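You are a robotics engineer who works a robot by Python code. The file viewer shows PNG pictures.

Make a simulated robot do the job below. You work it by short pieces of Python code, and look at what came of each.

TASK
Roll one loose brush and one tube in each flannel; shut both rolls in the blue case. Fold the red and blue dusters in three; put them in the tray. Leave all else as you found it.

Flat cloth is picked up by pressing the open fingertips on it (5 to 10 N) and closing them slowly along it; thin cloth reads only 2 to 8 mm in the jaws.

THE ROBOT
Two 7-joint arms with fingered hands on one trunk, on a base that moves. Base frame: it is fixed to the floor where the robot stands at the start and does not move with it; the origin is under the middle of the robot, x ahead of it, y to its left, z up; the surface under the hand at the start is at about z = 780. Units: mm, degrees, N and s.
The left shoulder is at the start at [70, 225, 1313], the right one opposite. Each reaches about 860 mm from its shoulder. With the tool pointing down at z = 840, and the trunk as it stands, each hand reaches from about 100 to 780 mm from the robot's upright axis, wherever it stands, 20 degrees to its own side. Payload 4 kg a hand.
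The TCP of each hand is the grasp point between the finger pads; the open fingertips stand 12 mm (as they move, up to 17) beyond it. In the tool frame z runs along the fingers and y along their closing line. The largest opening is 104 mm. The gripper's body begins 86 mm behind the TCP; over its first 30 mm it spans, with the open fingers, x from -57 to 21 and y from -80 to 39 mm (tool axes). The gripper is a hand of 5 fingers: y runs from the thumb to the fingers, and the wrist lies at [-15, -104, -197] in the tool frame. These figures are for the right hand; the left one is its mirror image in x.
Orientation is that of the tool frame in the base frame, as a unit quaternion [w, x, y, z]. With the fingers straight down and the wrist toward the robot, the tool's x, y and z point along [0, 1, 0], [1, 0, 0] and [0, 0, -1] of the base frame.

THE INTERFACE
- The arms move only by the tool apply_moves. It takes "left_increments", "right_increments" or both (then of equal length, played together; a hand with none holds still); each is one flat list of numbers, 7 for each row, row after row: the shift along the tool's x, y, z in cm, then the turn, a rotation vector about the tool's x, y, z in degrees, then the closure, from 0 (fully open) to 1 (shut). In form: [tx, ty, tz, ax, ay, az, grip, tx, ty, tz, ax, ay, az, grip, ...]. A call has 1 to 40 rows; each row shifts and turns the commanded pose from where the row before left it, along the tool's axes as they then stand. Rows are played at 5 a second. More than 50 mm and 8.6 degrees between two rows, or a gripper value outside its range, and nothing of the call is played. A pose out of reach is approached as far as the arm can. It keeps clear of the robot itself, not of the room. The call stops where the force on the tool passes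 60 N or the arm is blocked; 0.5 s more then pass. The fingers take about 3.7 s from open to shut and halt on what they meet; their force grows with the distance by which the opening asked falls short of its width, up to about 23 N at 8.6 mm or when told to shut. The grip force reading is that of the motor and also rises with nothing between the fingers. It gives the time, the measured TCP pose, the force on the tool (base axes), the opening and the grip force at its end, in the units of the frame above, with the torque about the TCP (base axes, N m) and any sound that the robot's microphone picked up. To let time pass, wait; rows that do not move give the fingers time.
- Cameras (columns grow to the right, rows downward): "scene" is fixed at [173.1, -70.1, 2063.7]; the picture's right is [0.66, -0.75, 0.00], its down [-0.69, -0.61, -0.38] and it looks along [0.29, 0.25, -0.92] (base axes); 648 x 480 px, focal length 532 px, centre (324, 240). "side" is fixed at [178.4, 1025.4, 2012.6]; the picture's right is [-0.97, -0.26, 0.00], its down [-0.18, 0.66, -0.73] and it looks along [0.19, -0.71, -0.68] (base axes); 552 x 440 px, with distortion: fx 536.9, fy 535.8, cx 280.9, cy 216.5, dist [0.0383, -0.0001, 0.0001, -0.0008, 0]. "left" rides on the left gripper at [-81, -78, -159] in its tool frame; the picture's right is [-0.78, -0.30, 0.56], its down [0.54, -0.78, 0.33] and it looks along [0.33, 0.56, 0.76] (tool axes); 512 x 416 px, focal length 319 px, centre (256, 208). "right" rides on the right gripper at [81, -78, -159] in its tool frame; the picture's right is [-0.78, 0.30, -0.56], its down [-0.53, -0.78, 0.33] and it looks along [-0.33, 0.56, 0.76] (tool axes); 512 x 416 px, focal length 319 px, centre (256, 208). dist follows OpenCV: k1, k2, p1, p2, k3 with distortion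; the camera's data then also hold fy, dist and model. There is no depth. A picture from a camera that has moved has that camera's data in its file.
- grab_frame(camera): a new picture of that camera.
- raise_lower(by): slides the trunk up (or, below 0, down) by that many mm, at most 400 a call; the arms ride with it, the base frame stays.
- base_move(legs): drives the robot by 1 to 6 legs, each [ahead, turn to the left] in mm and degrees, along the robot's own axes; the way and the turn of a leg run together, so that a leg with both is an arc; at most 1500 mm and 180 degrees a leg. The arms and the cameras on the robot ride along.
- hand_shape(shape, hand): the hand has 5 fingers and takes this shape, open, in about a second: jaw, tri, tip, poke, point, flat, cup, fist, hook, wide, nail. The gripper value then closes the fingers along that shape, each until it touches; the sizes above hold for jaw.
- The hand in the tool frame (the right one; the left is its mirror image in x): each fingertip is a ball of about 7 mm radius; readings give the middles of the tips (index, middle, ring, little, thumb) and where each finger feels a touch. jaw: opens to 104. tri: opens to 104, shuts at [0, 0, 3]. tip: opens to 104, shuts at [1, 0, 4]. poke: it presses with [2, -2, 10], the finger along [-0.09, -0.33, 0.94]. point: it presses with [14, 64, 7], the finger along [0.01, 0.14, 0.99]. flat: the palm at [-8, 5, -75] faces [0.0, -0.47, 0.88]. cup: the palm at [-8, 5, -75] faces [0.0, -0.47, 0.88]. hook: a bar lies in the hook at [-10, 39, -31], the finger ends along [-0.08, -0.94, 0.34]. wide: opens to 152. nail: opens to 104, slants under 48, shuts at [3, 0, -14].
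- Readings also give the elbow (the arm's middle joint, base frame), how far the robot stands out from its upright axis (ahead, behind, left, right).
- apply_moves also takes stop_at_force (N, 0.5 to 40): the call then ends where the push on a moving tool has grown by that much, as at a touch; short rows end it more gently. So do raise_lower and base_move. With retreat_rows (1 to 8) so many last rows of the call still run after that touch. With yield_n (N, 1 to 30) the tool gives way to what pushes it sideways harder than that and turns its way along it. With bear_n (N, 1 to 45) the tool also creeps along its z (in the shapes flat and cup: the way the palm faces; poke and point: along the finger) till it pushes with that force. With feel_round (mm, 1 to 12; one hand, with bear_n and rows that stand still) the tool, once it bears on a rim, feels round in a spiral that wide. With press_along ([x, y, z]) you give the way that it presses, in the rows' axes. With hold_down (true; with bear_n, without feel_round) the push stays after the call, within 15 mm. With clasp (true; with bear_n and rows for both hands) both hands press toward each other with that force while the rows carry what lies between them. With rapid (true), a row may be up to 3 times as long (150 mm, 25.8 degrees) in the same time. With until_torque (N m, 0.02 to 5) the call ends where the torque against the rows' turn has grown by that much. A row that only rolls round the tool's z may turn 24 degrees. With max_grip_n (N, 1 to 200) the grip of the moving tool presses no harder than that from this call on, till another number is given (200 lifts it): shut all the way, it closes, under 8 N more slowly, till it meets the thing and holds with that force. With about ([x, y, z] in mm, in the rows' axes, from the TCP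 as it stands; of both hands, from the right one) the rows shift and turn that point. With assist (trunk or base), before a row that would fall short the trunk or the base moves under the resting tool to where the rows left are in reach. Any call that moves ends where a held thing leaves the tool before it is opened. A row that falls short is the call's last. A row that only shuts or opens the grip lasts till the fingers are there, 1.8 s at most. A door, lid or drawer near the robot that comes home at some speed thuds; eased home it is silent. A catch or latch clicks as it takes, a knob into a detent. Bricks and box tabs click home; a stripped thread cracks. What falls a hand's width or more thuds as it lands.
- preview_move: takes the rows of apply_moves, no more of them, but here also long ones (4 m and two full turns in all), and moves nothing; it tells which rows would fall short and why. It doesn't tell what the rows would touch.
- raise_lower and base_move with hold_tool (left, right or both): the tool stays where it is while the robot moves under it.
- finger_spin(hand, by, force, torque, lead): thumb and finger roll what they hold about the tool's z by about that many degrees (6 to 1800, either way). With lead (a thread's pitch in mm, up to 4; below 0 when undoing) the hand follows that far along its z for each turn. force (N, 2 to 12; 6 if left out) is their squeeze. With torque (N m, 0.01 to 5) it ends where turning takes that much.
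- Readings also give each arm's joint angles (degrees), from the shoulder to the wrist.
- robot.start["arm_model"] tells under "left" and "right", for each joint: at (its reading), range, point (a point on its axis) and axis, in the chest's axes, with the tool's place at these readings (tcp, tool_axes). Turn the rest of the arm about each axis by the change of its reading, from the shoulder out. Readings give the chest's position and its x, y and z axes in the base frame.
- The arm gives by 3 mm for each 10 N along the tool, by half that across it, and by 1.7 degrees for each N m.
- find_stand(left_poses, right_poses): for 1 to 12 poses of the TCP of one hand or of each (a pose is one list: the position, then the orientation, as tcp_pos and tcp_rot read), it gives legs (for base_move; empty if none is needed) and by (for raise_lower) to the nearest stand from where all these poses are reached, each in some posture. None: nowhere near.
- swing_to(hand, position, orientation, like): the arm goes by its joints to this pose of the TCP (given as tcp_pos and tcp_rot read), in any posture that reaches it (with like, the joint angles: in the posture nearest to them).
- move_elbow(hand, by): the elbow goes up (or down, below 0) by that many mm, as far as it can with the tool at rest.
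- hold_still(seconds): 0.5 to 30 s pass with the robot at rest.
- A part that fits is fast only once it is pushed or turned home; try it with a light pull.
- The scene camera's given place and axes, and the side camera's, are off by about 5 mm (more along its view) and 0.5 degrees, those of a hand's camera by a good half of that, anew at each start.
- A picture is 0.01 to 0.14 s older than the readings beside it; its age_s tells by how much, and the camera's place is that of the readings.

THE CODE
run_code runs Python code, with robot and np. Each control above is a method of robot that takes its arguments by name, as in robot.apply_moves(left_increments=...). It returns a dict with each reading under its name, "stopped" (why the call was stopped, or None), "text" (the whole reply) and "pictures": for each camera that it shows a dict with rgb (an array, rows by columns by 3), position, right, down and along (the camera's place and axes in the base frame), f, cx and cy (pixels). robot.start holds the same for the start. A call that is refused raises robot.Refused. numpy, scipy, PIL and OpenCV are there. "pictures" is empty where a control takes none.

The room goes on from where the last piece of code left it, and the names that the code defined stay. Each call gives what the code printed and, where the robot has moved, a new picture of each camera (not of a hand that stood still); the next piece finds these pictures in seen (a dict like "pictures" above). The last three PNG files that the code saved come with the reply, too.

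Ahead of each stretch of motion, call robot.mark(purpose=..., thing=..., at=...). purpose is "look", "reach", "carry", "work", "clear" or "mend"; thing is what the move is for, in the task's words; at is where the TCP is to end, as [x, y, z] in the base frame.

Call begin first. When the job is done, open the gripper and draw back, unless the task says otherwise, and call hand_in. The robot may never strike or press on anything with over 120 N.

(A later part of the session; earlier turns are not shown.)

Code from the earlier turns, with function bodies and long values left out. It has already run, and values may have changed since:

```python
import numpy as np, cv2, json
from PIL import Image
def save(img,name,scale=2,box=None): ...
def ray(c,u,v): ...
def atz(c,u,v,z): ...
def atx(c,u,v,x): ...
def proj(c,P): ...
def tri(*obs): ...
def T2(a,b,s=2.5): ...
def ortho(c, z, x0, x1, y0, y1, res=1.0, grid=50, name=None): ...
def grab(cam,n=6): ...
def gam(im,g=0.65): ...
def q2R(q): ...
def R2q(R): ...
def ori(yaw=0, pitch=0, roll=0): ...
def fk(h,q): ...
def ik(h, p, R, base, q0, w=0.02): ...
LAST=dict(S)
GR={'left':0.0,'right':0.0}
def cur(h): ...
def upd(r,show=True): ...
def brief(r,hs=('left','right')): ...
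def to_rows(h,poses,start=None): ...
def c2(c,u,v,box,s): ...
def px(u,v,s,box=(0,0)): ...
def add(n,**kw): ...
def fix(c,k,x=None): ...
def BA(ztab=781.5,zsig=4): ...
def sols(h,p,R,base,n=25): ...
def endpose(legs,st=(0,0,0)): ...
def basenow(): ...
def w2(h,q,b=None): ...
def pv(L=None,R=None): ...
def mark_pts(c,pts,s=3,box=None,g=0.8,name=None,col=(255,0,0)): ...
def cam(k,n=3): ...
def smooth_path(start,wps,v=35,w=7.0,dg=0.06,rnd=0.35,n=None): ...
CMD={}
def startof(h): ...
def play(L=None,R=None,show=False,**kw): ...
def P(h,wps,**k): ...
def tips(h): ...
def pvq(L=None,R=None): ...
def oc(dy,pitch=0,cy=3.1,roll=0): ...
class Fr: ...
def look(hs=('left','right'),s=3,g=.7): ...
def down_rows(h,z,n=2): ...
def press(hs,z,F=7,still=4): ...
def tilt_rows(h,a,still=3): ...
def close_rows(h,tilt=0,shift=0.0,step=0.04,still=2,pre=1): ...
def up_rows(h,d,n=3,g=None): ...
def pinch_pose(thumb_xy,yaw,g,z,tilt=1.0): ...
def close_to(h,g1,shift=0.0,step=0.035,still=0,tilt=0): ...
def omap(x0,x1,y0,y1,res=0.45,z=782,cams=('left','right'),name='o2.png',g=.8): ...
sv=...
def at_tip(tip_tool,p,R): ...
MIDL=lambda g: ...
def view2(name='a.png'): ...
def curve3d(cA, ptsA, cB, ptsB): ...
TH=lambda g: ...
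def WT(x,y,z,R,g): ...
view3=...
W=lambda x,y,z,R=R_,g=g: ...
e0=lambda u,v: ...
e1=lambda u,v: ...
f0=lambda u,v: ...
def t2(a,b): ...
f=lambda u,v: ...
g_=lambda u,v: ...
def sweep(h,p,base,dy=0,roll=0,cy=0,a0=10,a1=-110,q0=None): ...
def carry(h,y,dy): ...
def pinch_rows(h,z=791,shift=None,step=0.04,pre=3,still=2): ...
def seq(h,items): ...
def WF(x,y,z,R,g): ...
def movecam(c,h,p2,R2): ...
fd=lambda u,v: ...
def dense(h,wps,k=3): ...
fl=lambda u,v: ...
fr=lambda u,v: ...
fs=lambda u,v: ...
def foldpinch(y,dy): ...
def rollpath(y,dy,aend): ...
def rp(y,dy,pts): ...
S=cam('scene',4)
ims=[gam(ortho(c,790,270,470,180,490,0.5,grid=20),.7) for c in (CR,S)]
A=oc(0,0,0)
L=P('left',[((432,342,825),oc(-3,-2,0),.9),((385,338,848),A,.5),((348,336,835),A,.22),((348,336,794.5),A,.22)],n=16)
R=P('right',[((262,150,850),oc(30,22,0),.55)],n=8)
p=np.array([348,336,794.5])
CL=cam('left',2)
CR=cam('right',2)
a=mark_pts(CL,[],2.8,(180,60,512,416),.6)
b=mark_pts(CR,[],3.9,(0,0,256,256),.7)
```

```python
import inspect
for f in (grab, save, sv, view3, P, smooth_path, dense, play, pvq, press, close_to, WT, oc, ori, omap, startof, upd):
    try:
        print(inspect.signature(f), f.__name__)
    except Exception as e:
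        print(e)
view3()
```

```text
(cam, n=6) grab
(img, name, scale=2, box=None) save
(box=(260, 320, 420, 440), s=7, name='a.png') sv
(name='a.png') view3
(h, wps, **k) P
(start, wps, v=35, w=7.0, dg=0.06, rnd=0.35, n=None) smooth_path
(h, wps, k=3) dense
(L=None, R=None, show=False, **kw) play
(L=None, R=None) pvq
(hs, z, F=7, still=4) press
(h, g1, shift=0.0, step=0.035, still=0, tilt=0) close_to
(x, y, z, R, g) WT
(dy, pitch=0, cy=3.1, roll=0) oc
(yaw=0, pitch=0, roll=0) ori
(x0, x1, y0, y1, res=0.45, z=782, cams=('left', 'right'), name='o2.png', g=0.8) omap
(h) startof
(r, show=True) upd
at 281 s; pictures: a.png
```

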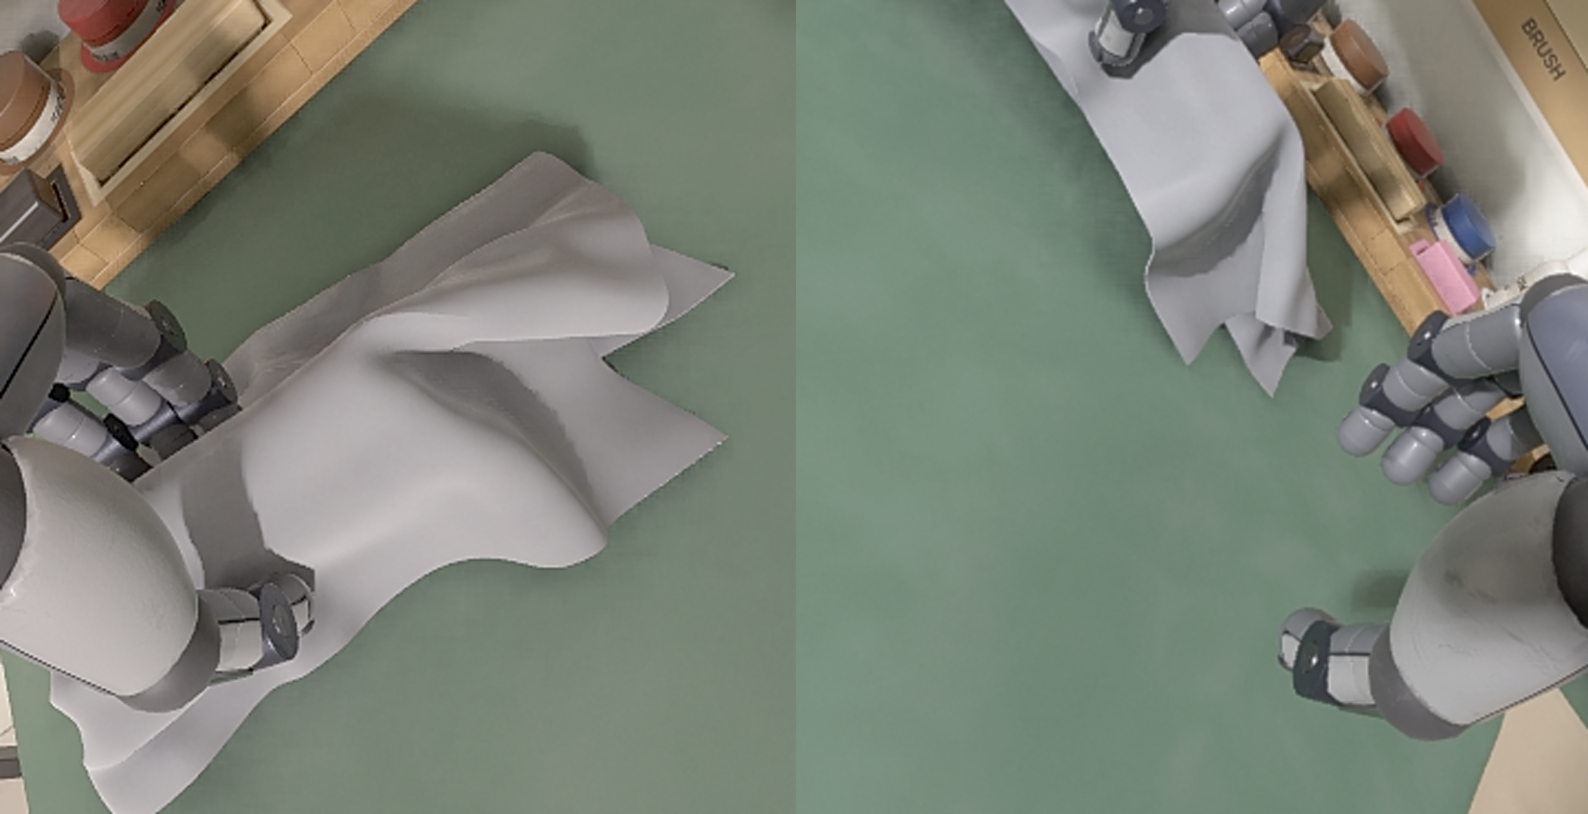

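```python
c=grab('scene'); save(c['rgb'],'s.png',2)
c2=grab('side'); save(c2['rgb'],'d.png',2)
print(LAST['text'][:3000])
```

```text
t: 281.0
left_tcp_pos: [348.0, 336.5, 831.7]
left_tcp_rot: [0.001, 0.705, 0.709, -0.002]
left_wrist_force: [-0.1, 1.1, -1.9]
left_wrist_torque: [-0.25, -0.19, -0.46]
left_finger_gap: 34.8
left_gripper_force: 7.8
left_shape: jaw
left_fingertips: [[-5.6, 24.9, 3.8], [10.3, 23.7, 3.9], [28.2, 23.5, 0.5], [42.6, 21.8, -12.0], [-0.9, -27.2, 2.7]]
left_touch: [[-6.0, 19.3, 3.3], [10.9, 18.7, 1.6], -, -, [0.5, -20.0, 2.6]]
left_joint angles: [40.7, 49.2, -79.0, 102.1, 15.6, -52.6, 70.8]
left_elbow: [54.0, 571.0, 1142.0]
right_tcp_pos: [261.5, 149.4, 849.1]
right_tcp_rot: [0.163, 0.492, 0.85, 0.092]
right_wrist_force: [-0.6, 1.3, 1.0]
right_wrist_torque: [-0.15, 0.0, 0.01]
right_finger_gap: 45.8
right_gripper_force: 0.1
right_shape: jaw
right_fingertips: [[6.4, 29.5, 3.6], [-11.6, 29.6, 3.4], [-27.1, 30.9, 0.8], [-42.0, 33.2, -12.5], [-0.1, -31.1, 2.2]]
right_joint angles: [50.6, 18.5, -113.6, 107.8, -17.1, -79.4, 90.3]
right_elbow: [195.0, -196.0, 1106.0]
left joints allow a turn about the tool's z of: [40.0, -140.0]
trunk travel left (down, up): [-808.0, 132.0]
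robot x, y, heading: [-140.7, 91.5, 3.9]
stands out: [560.0, 270.0, 540.0, 380.0]
chest position: [-136.6, 94.6, 1314.0]
chest axes: [[0.9977, 0.0677, -0.0002], [-0.0677, 0.9977, -0.0001], [0.0002, 0.0002, 1.0]]
at 281 s; pictures: s.png, d.png
```

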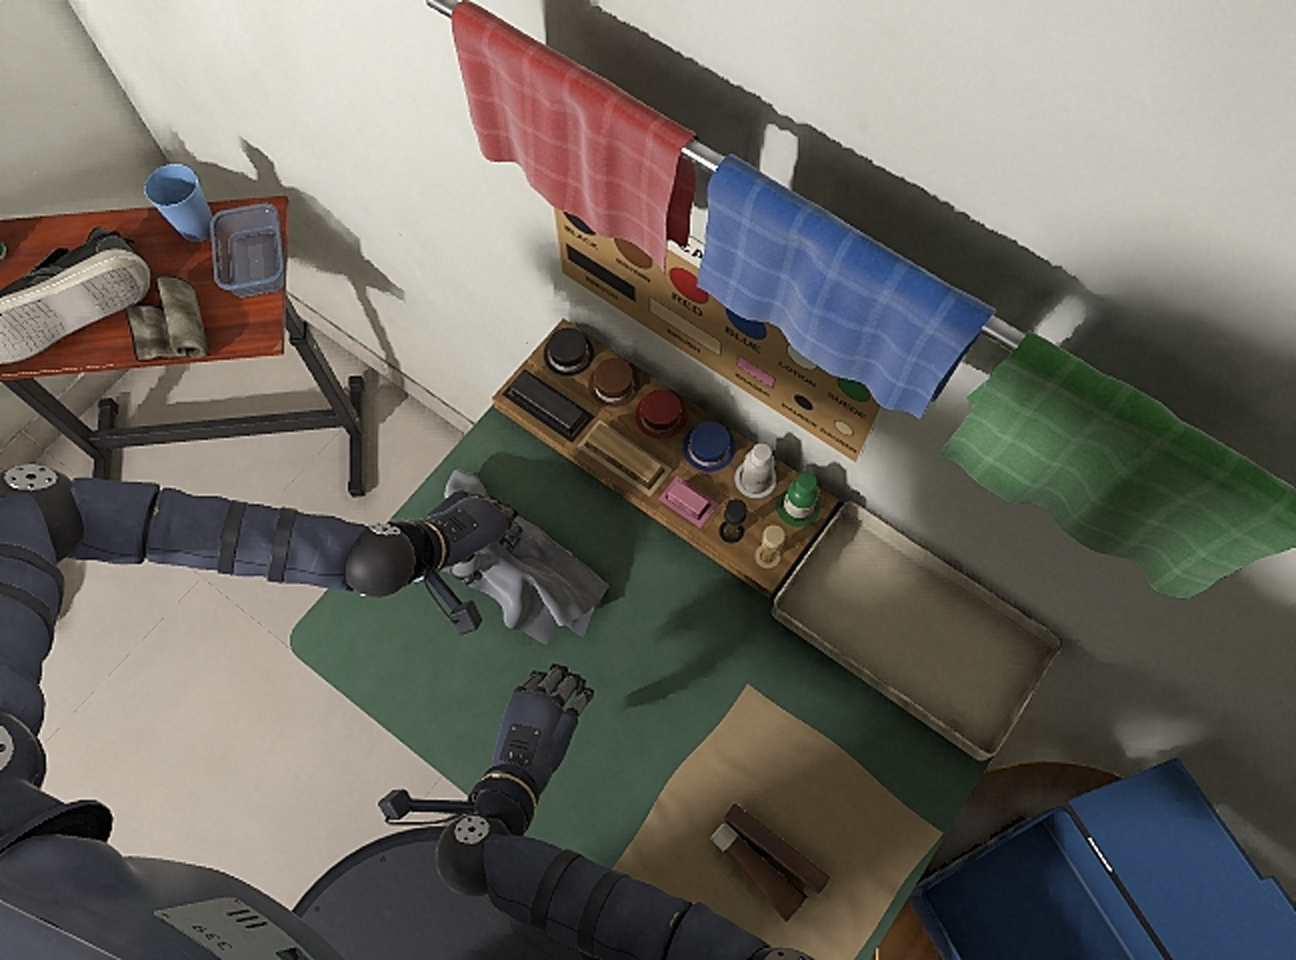

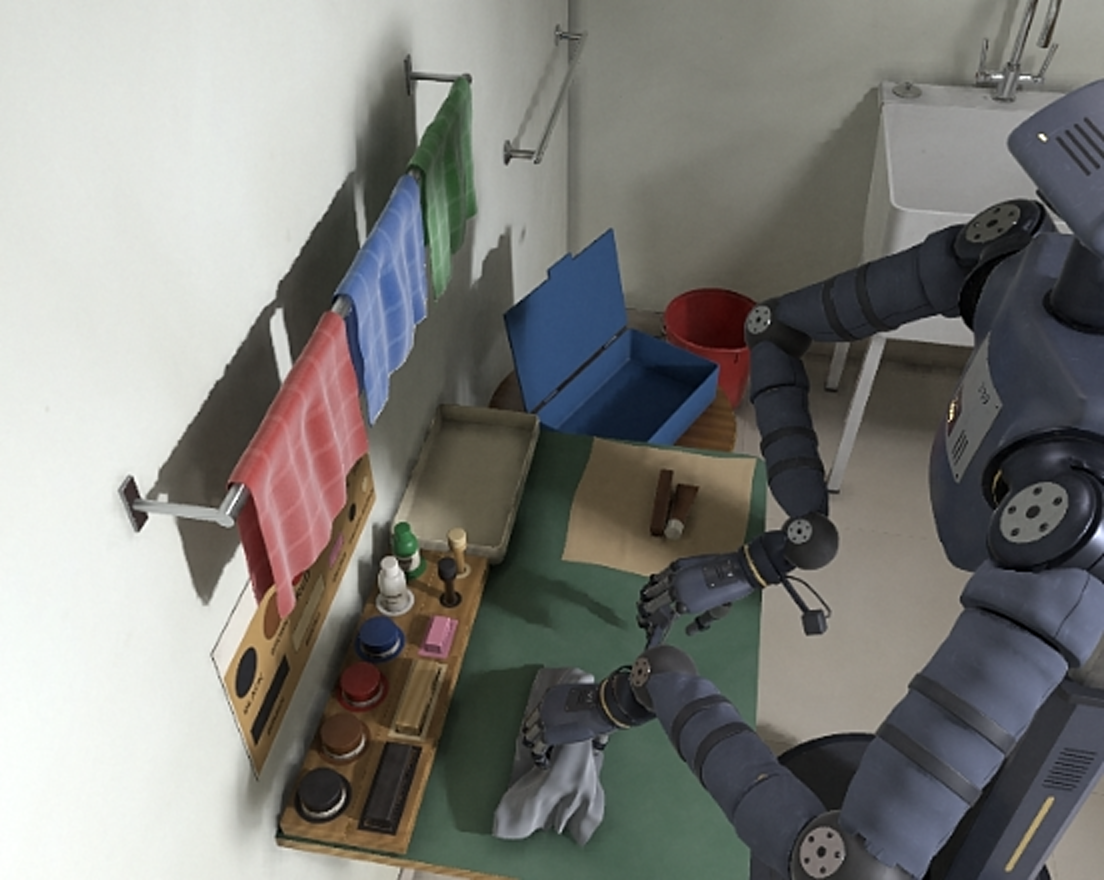

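```python
print(startof('left'), GR, CMD.keys())
robot.mark(purpose='work', thing='grey flannel with brush and tube', at=[335,325,975])
L=P('left',[(np.array([352,335,880.]),oc(0,0,0),0.8),(np.array([340,325,975.]),oc(0,0,4.9),0.8)],v=16)
print(len(L), pvq(L,None))
r=play(L,None,max_grip_n=8); brief(r) if callable(brief) else None
print(r['left_finger_gap'],r['left_touch'],r['left_wrist_force'],r['stopped'])
view3()
```

```text
(array([348. , 336. , 833.5]), Rotation.from_matrix(array([[ 0.,  1.,  0.],
                            [ 1.,  0.,  0.],
                            [ 0.,  0., -1.]]))) {'left': 0.8, 'right': 0.55} dict_keys(['right', 'left'])
PREVIEW 11 every row is in reach
11 True
t 283.8 stopped None
  left [339.9, 325.7, 972.5] F [-0.8, 1.1, 0.3] gap 35.1 gf 7.9 q [51.6, 54.6, -73.1, 121.5, 29.5, -73.8, 70.7]
   err left [-0.1  0.7 -2.5] 0.2
    ['left_touch: [[-6.1, 19.3, 2.9], [10.6, 17.8, 1.9], -, -, [-0.1, -19.9, 1.7]]', "left joints allow a turn about the tool's z of: [230.0, -100.0]"]
t 283.8 stopped None
  left [339.9, 325.7, 972.5] F [-0.8, 1.1, 0.3] gap 35.1 gf 7.9 q [51.6, 54.6, -73.1, 121.5, 29.5, -73.8, 70.7]
  right [261.5, 149.3, 849.1] F [-1.1, 1.3, 1.9] gap 45.8 gf 0.1 q [50.8, 18.5, -113.5, 108.0, -16.9, -79.6, 90.1]
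35.1 [[-6.1, 19.3, 2.9], [10.6, 17.8, 1.9], None, None, [-0.1, -19.9, 1.7]] [-0.8, 1.1, 0.3] None
at 284 s; pictures: scene, left, side, a.png
```

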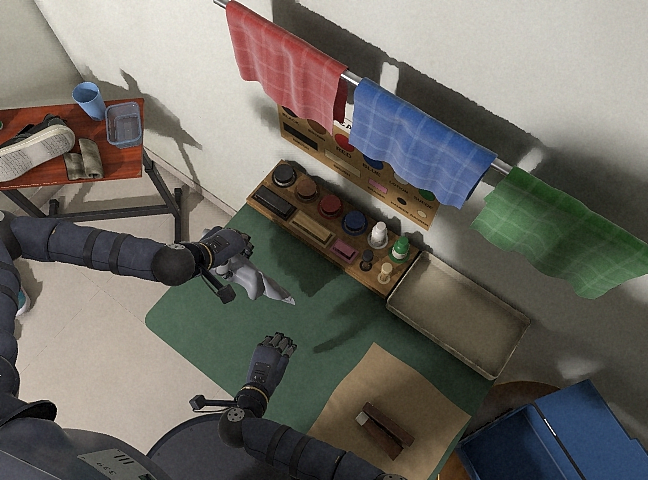

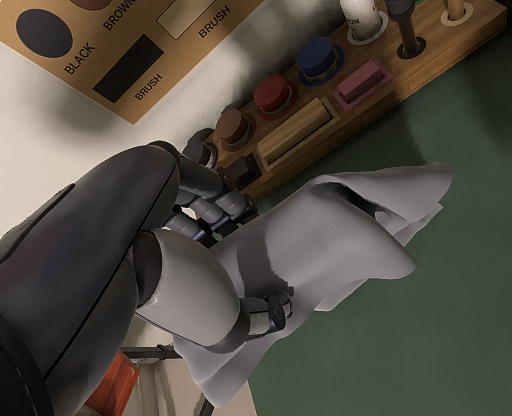

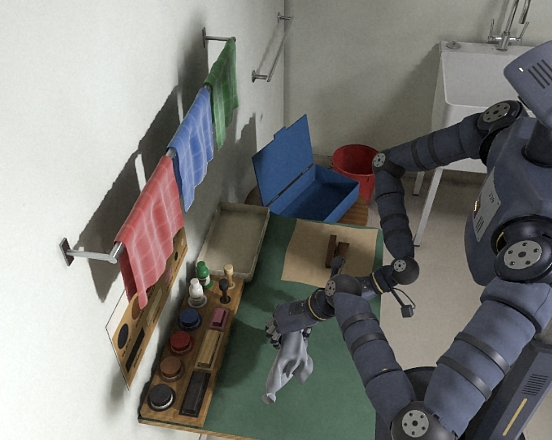

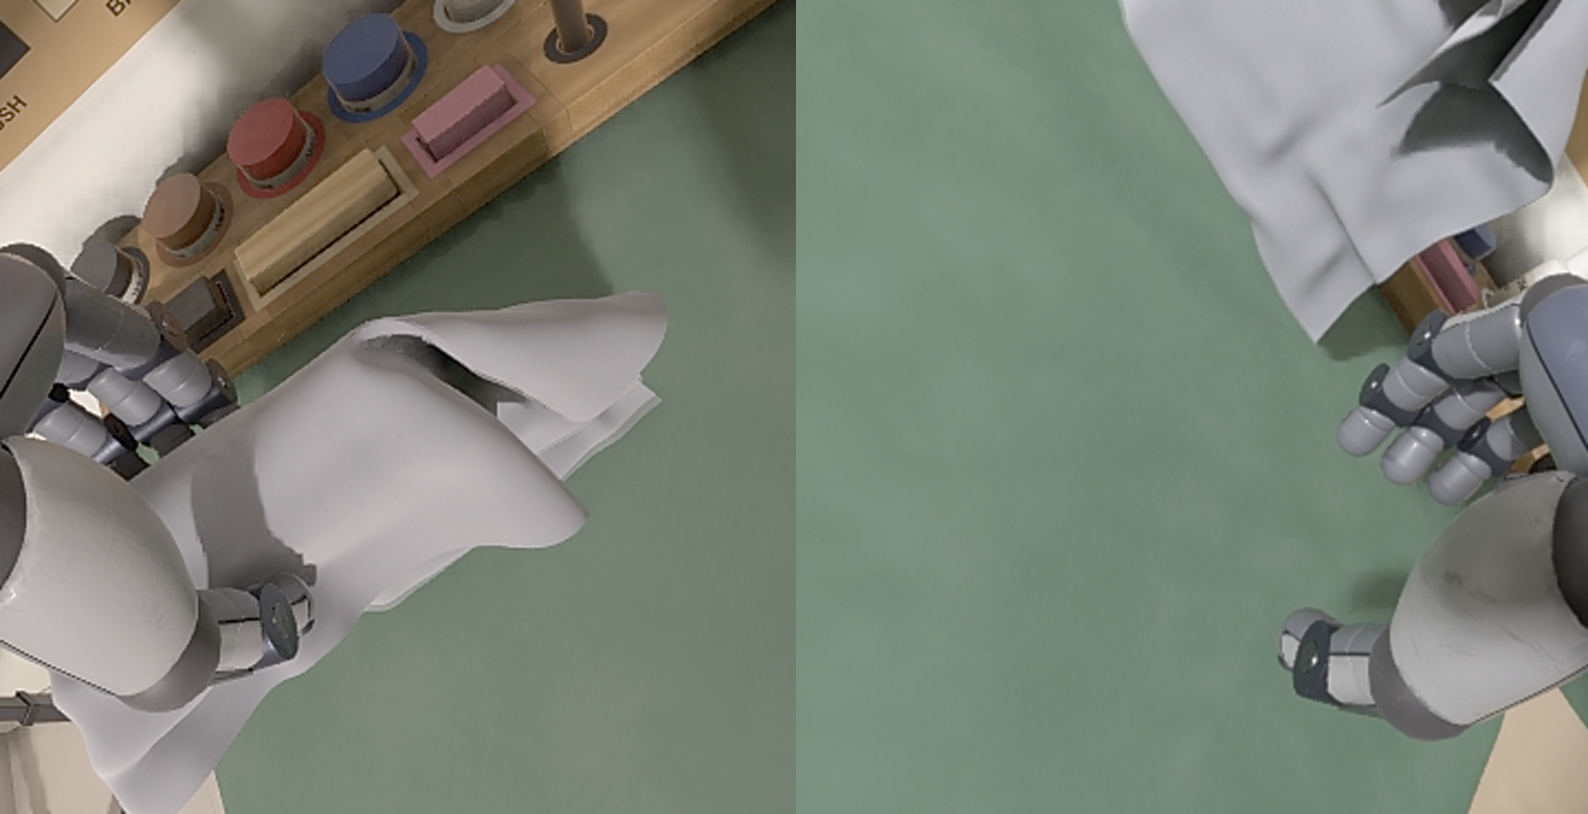

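```python
cr=grab('right'); cs=grab('side'); csc=grab('scene'); cl=grab('left')
save(cr['rgb'],'r.png',2)
save(cs['rgb'],'d.png',7,(230,290,350,420))
save(csc['rgb'],'s.png',7,(180,220,320,330))
s=796/512
for u,v in [(1122-796,15),(1252-796,225),(1318-796,342),(1378-796,283),(1552-796,185)]:
    print(np.round(atx(cr,u/s,v/s,355)), np.round(atx(cr,u/s,v/s,375)))
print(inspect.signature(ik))
```

```text
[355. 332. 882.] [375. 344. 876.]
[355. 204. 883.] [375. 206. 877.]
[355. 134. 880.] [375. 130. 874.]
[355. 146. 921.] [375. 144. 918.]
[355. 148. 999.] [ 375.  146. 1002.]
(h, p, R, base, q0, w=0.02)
at 285 s; pictures: r.png, d.png, s.png
```

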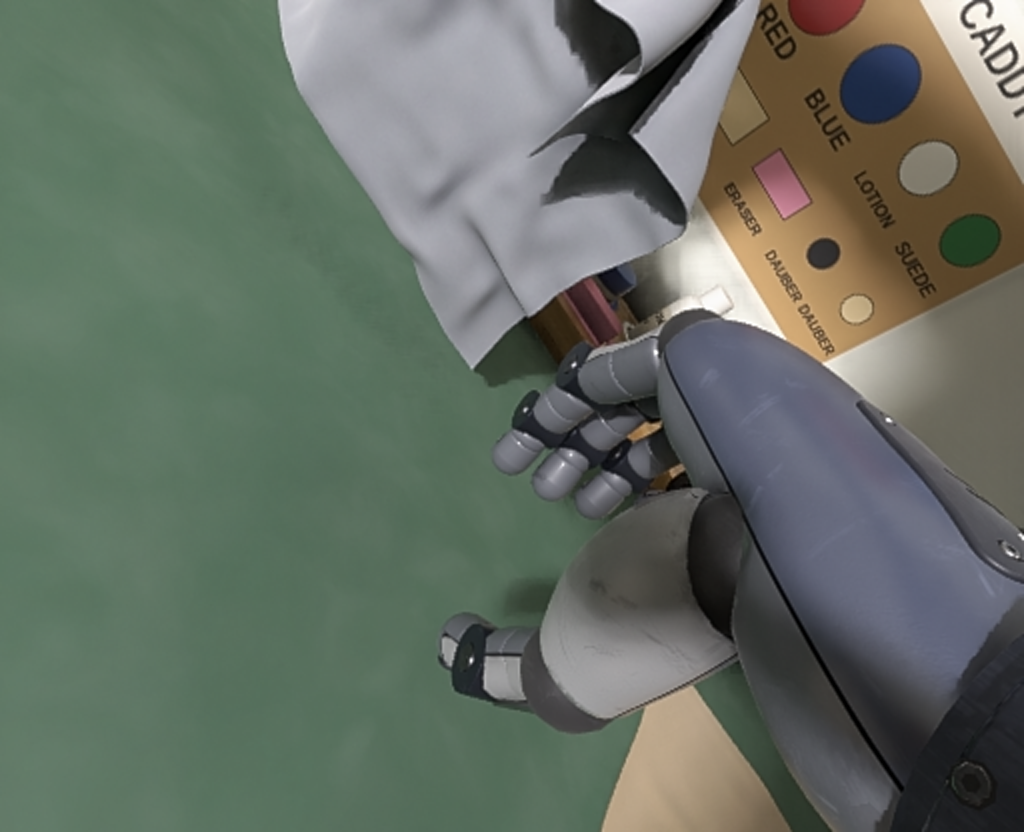

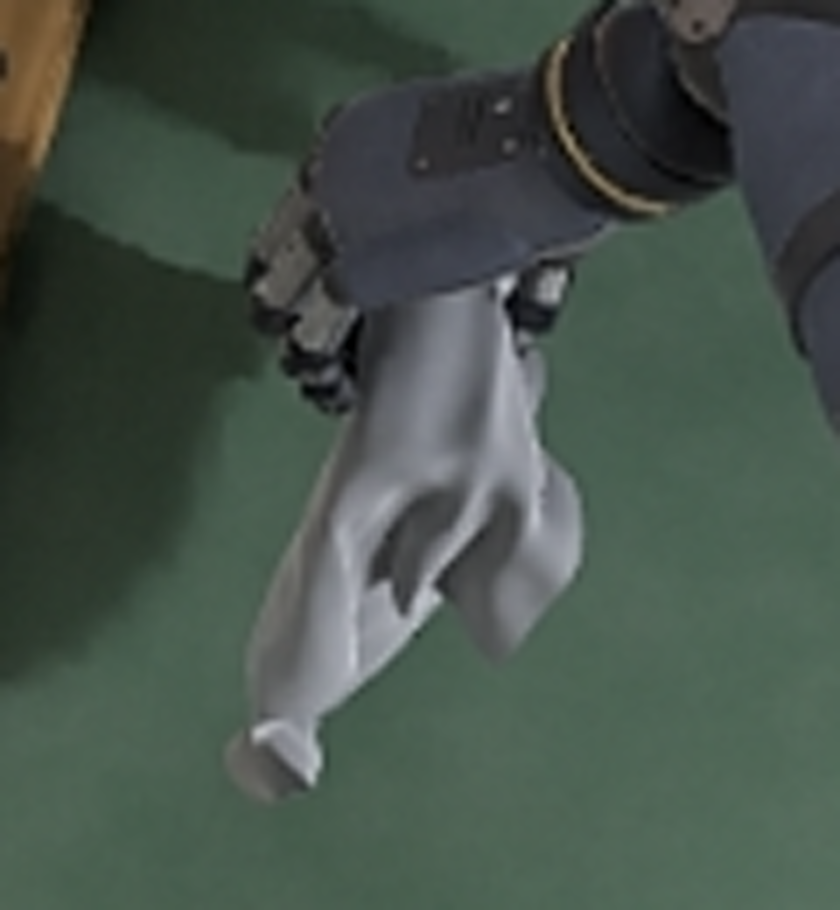

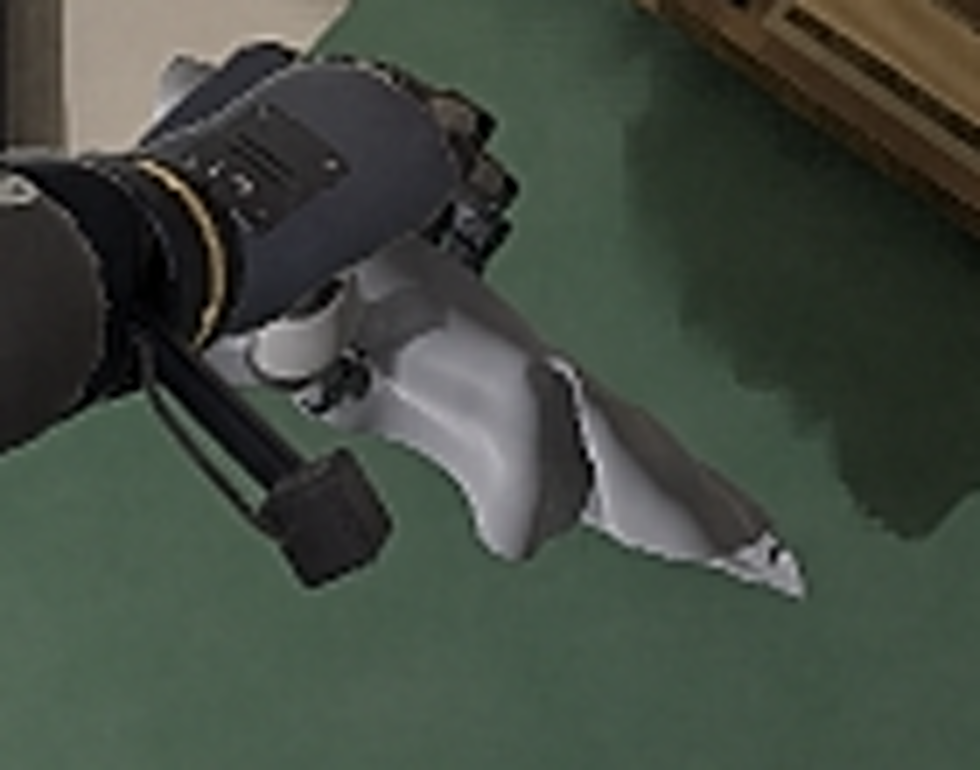

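```python
for u,v in [(280,5),(297,88),(350,175),(415,260),(472,368),(530,315),(685,232)]:
    print(np.round(atx(cr,u/2,v/2,355)), np.round(atx(cr,u/2,v/2,375)))
print(tri((cr,472/2,368/2),(csc,180+802/7,220+597/7)))
print(basenow())
```

```text
[355. 382. 832.] [375. 398. 822.]
[355. 352. 818.] [375. 365. 807.]
[355. 307. 817.] [375. 317. 806.]
[355. 258. 823.] [375. 264. 812.]
[355. 204. 819.] [375. 206. 808.]
[355. 209. 856.] [375. 211. 848.]
[355. 201. 926.] [375. 203. 924.]
(array([390.1, 212.4, 800.7]), [5.4, 5.4])
(-136.7, 94.5, 3.9, 1312.4)
at 285 s; pictures: none, as the robot has not moved
```

```python
def xe(y): return 155-0.086*y
hd=np.array([np.cos(np.radians(3.9)),np.sin(np.radians(3.9)),0])
def off(w,d): return [(np.array(p)+d*hd,R,g) for p,R,g in w]
yc=295
for d in (90,130,170):
    wl=[(np.array([xe(yc)-60,yc-5,950.]),oc(0,0,4.9),0.8),(np.array([xe(yc)-60,yc-5,850.]),oc(0,0,4.9),0.8),(np.array([xe(yc)+100,yc+8,797.]),oc(0,0,4.9),0.8)]
    wr=[(np.array([150,40,850.]),oc(10,25,4.9),0.55)]*3
    L=smooth_path(startof('left'),off(wl,d),n=20); Rr=smooth_path(startof('right'),off(wr[:1],d),n=6); Rr=Rr+[Rr[-1]]*14
    print(d,'lay'); pvq(L,Rr)
    for th in (30,45):
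        wl=[WT(xe(400)-15,400,770,oc(-10,th,4.9),0.6)]
        wr=[WT(xe(195)-15,195,770,oc(10,th,4.9),0.6)]
        L=smooth_path(startof('left'),off(wl,d),n=12); Rr=smooth_path(startof('right'),off(wr,d),n=12)
        print(d,th); pvq(L,Rr)
```

```text
Traceback (most recent call last):
  File "code124", line 8, in <module>
    L=smooth_path(startof('left'),off(wl,d),n=20); Rr=smooth_path(startof('right'),off(wr[:1],d),n=6); Rr=Rr+[Rr[-1]]*14
  File "code13", line 17, in smooth_path
    d=[max(np.linalg.norm(b[0]-a[0])/v,np.degrees((a[1].inv()*b[1]).magnitude())/w,abs(b[2]-a[2])/dg,1e-3) for a,b in zip(K,K[1:])]
                                                                                            ~^^^
IndexError: tuple index out of range
at 285 s; pictures: none, as the robot has not moved
```

```python
def S(h): return (*startof(h),GR[h])
for d in (90,130,170):
    wl=[(np.array([xe(yc)-60,yc-5,950.]),oc(0,0,4.9),0.8),(np.array([xe(yc)-60,yc-5,850.]),oc(0,0,4.9),0.8),(np.array([xe(yc)+100,yc+8,797.]),oc(0,0,4.9),0.8)]
    wr=[(np.array([150,40,850.]),oc(10,25,4.9),0.55)]*3
    L=smooth_path(S('left'),off(wl,d),n=20); Rr=smooth_path(S('right'),off(wr[:1],d),n=6); Rr=Rr+[Rr[-1]]*14
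    print(d,'lay'); pvq(L,Rr)
    for th in (30,45):
        wl=[WT(xe(400)-15,400,770,oc(-10,th,4.9),0.6)]
        wr=[WT(xe(195)-15,195,770,oc(10,th,4.9),0.6)]
        L=smooth_path(S('left'),off(wl,d),n=12); Rr=smooth_path(S('right'),off(wr,d),n=12)
        print(d,th); pvq(L,Rr)
```

```text
90 lay
PREVIEW 20 left hand would fall short: row 8 (row 8: joint 4 at its end (1 is at the shoulder); short by 20.0 mm and 0.0 degrees; another posture of the arm reaches the last pose; with assist the robot looks for a place from which the rows are in reach)
90 30
PREVIEW 12 every row is in reach
90 45
PREVIEW 12 every row is in reach
130 lay
PREVIEW 20 every row is in reach
130 30
PREVIEW 12 every row is in reach
130 45
PREVIEW 12 every row is in reach
170 lay
PREVIEW 20 every row is in reach
170 30
PREVIEW 12 every row is in reach
170 45
PREVIEW 12 every row is in reach
at 285 s; pictures: scene, side
```

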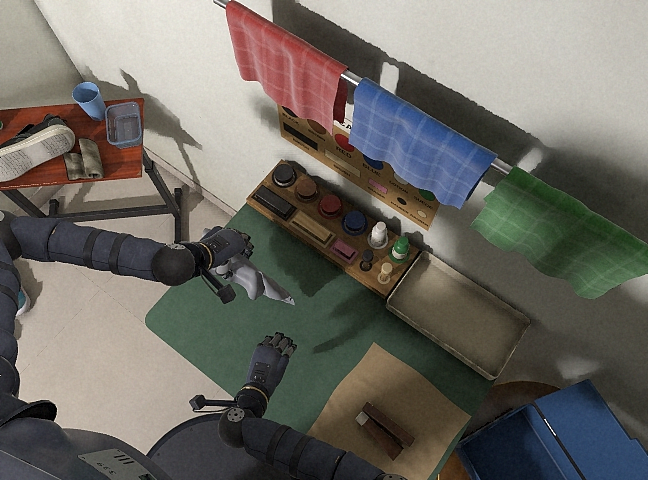

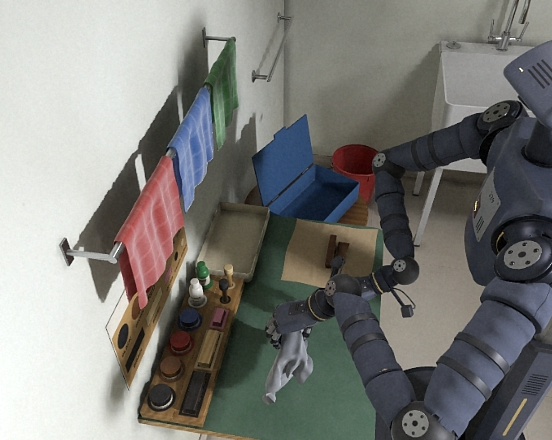

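```python
robot.mark(purpose='carry', thing='grey flannel with brush and tube', at=[210,317,972])
r=robot.base_move(legs=[[-130,0]])
CMD.clear(); upd(r)
print(r['left_finger_gap'], basenow(), r['stopped'])
view3()
```

```text
t: 290.3
left_tcp_pos: [213.0, 316.5, 973.5]
left_tcp_rot: [0.0, 0.677, 0.736, -0.002]
left_wrist_force: [-0.5, 2.1, 0.2]
left_wrist_torque: [-0.3, -0.1, -0.34]
left_finger_gap: 35.1
left_gripper_force: 7.5
left_shape: jaw
left_fingertips: [[-5.6, 24.9, 3.8], [10.3, 23.7, 3.9], [26.1, 24.1, 0.0], [42.6, 21.8, -12.0], [-0.9, -27.2, 2.7]]
left_touch: [[-5.8, 19.1, 2.5], [11.3, 18.2, 2.5], -, -, [-0.6, -20.0, 2.8]]
left_joint angles: [51.6, 54.6, -73.0, 121.6, 29.6, -73.8, 70.6]
left_elbow: [-61.0, 583.0, 1189.0]
right_tcp_pos: [134.1, 140.2, 849.4]
right_tcp_rot: [0.163, 0.493, 0.85, 0.093]
right_wrist_force: [-0.3, 0.7, 1.1]
right_wrist_torque: [-0.16, 0.14, -0.06]
right_finger_gap: 45.8
right_gripper_force: 0.1
right_shape: jaw
right_fingertips: [[6.4, 29.5, 3.6], [-11.6, 29.6, 3.4], [-27.1, 30.9, 0.8], [-42.0, 33.2, -12.5], [-0.1, -31.1, 2.2]]
right_joint angles: [50.7, 18.5, -113.5, 108.0, -16.9, -79.6, 90.1]
right_elbow: [68.0, -205.0, 1105.0]
trunk travel left (down, up): [-808.0, 132.0]
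robot x, y, heading: [-265.1, 87.0, 4.0]
stands out: [550.0, 270.0, 550.0, 380.0]
chest position: [-264.4, 86.0, 1312.4]
chest axes: [[0.9978, 0.0659, 0.0005], [-0.0659, 0.9978, -0.0001], [-0.0005, 0.0001, 1.0]]
35.1 (-264.4, 86.0, 4.0, 1312.4) None
at 291 s; pictures: scene, right, left, side, a.png
```

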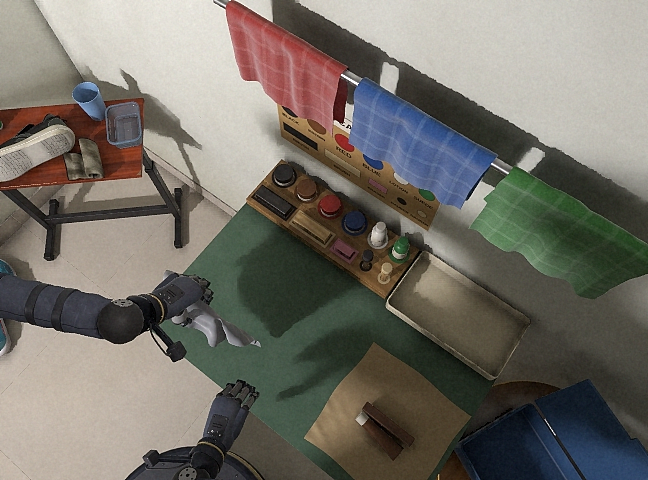

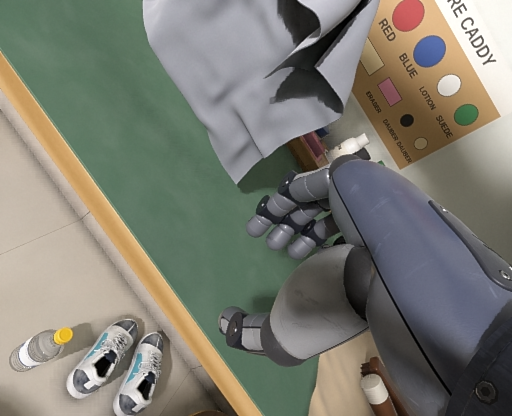

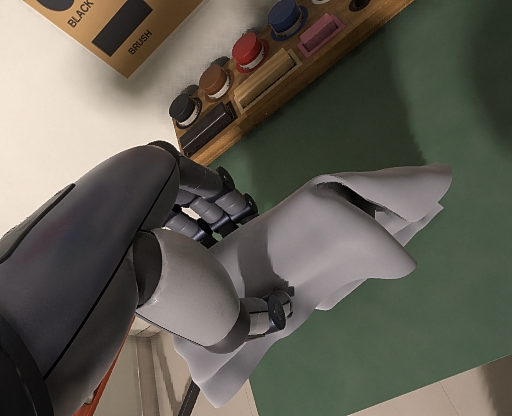

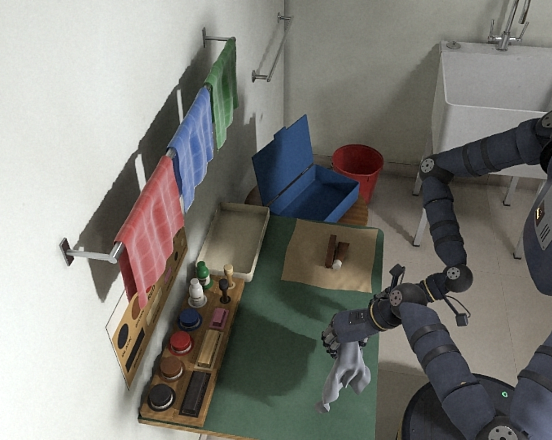

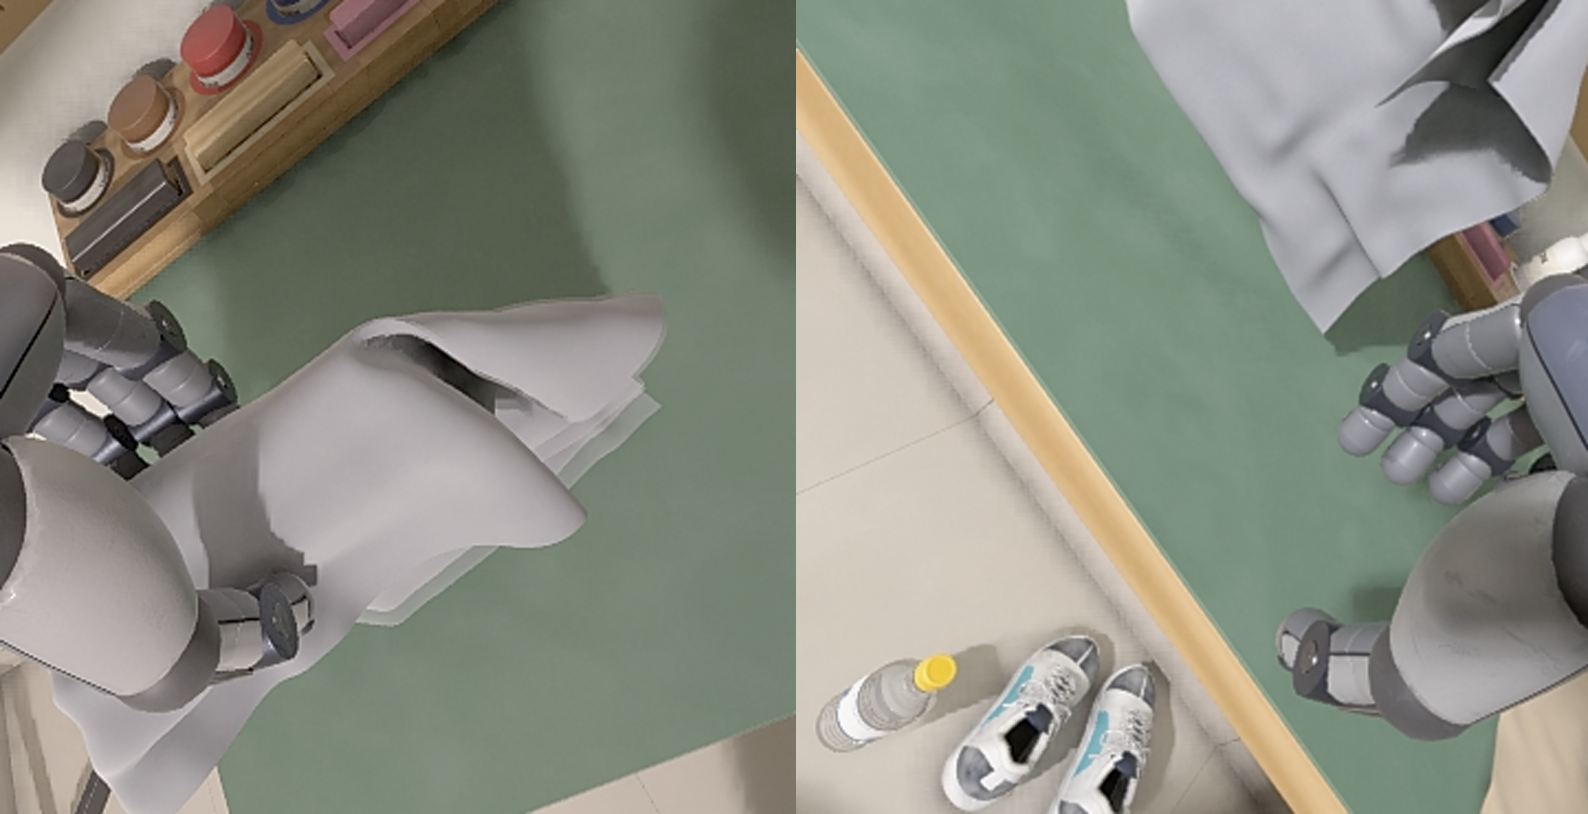

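```python
R0=oc(0,0,4.9)
wl=[(np.array([xe(295)-55,296,955.]),R0,0.8),(np.array([xe(295)-58,293,870.]),R0,0.8),(np.array([xe(295)+5,297,832.]),R0,0.8),(np.array([xe(295)+78,303,815.]),R0,0.8)]
L=smooth_path(S('left'),wl,v=22)
Rr=smooth_path(S('right'),[(np.array([60,45,850.]),oc(15,28,4.9),0.55)],n=6); Rr=Rr+[Rr[-1]]*(len(L)-6)
print(len(L)); 
if pvq(L,Rr):
    robot.mark(purpose='work', thing='grey flannel with brush and tube', at=[208,303,815])
    r=play(L,Rr)
view3()
```

```text
19
PREVIEW 19 every row is in reach
t 296.7 stopped None
  left [208.7, 303.1, 814.5] F [-0.6, 0.0, -0.1] gap 35.1 gf 7.9 q [40.5, 45.4, -82.5, 102.3, 10.6, -58.2, 79.9]
  right [60.8, 44.5, 849.8] F [-0.7, 2.8, 1.3] gap 45.8 gf 0.0 q [40.7, 30.5, -122.5, 118.6, -41.0, -93.9, 102.1]
   err left [ 1.1  0.1 -0.5] 0.3
   err right [ 0.8 -0.5 -0.2] 0.2
    ['left_touch: [[-5.4, 18.6, 3.5], -, -, -, [0.0, -19.9, 2.1]]', "left joints allow a turn about the tool's z of: [50.0, -130.0]", "right joints allow a turn about the tool's z of: [130.0, -230.0]"]
at 297 s; pictures: scene, right, left, side, a.png
```

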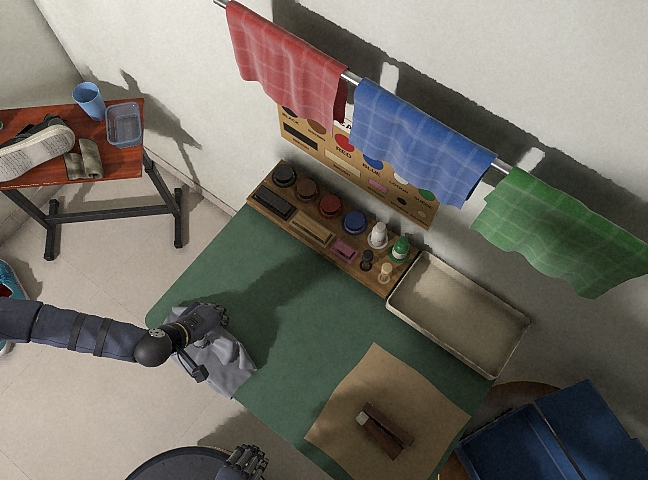

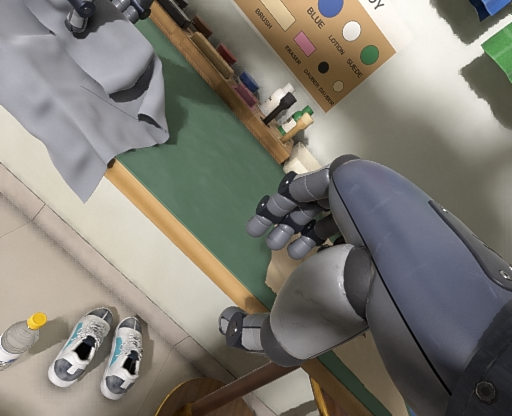

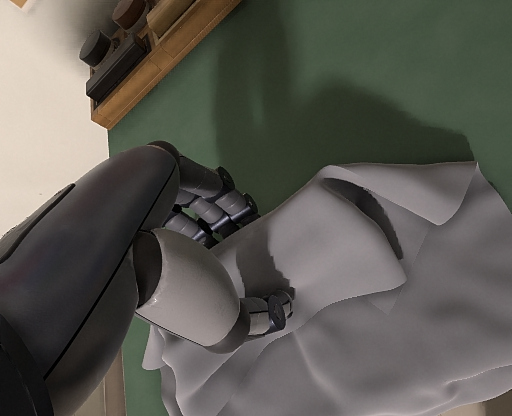

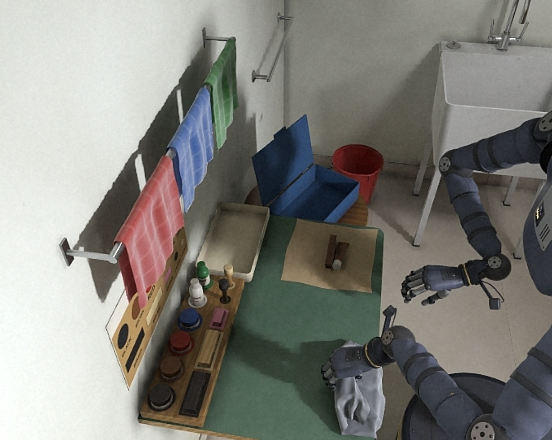

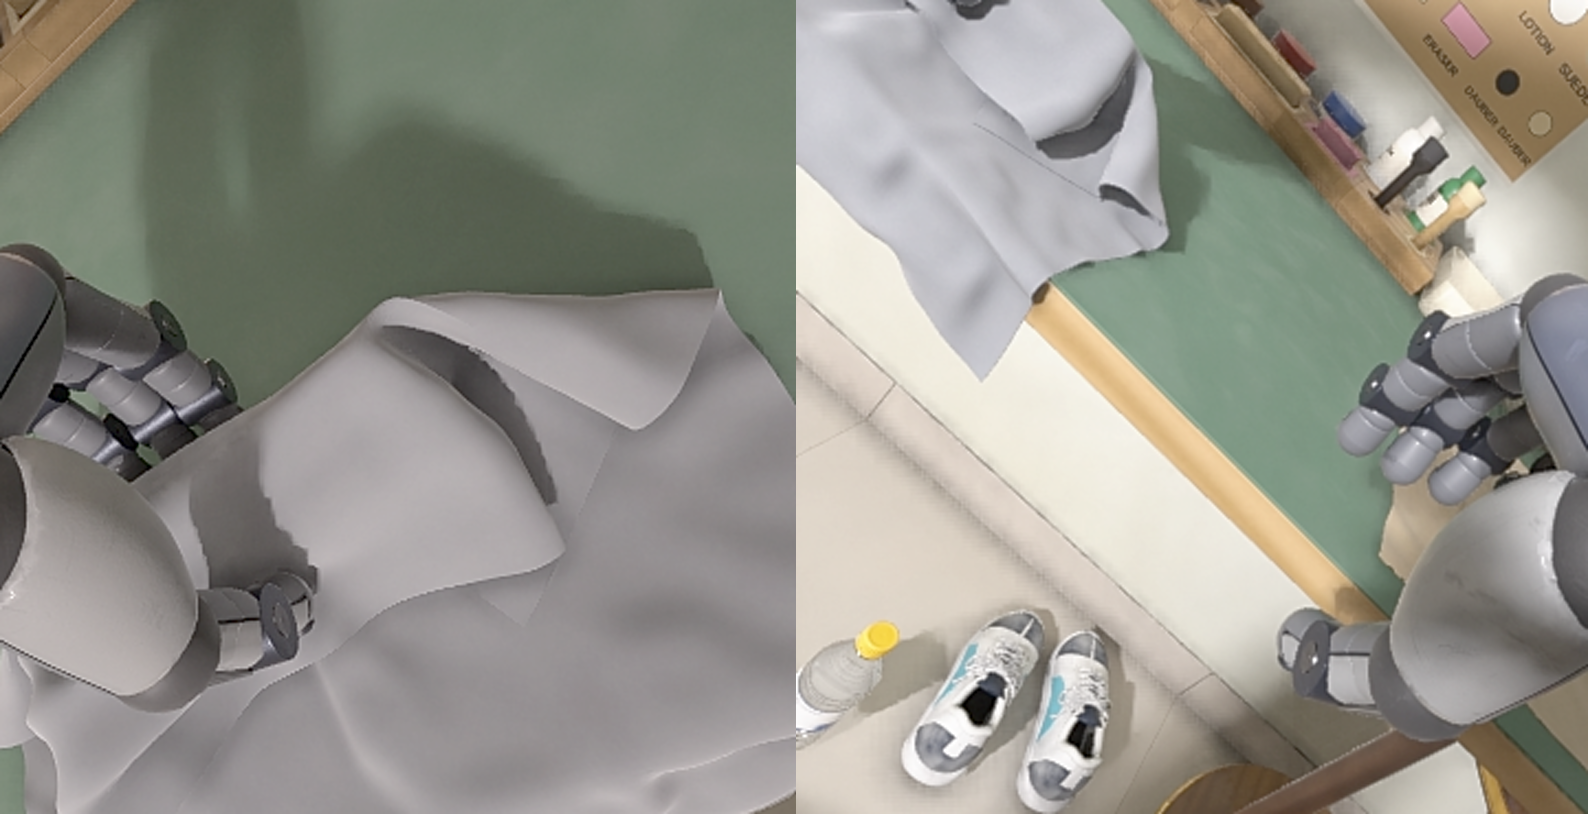

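```python
cr=grab('right'); cs=grab('side'); csc=grab('scene'); cl=grab('left')
save(cr['rgb'],'r.png',4,(0,0,250,250))
save(csc['rgb'],'s.png',8,(140,290,270,410))
save(cs['rgb'],'d.png',8,(310,330,410,440))
for u,v in [(85,202),(112,160),(47,146),(0,105),(168,140)]:
    print(np.round(atz(cr,u,v,781)), np.round(atx(cr,u,v,115)), np.round(atx(cr,u,v,125)))
for u,v in [(130,170),(200,240),(270,310)]:
    p=atz(cr,u,v,780); print(np.round(p), xe(p[1]))
```

```text
[ 72. 145. 781.] [115. 159. 740.] [125. 163. 731.]
[127. 169. 781.] [115. 165. 790.] [125. 169. 782.]
[ 82. 193. 781.] [115. 212. 752.] [125. 217. 743.]
[ 76. 230. 781.] [115. 260. 746.] [125. 268. 737.]
[231. 174. 781.] [115. 144. 838.] [125. 147. 833.]
[138. 156. 780.] 141.5616708369421
[145.  70. 780.] 148.99274629534824
[152. -27. 780.] 157.28637948972514
at 297 s; pictures: r.png, s.png, d.png
```

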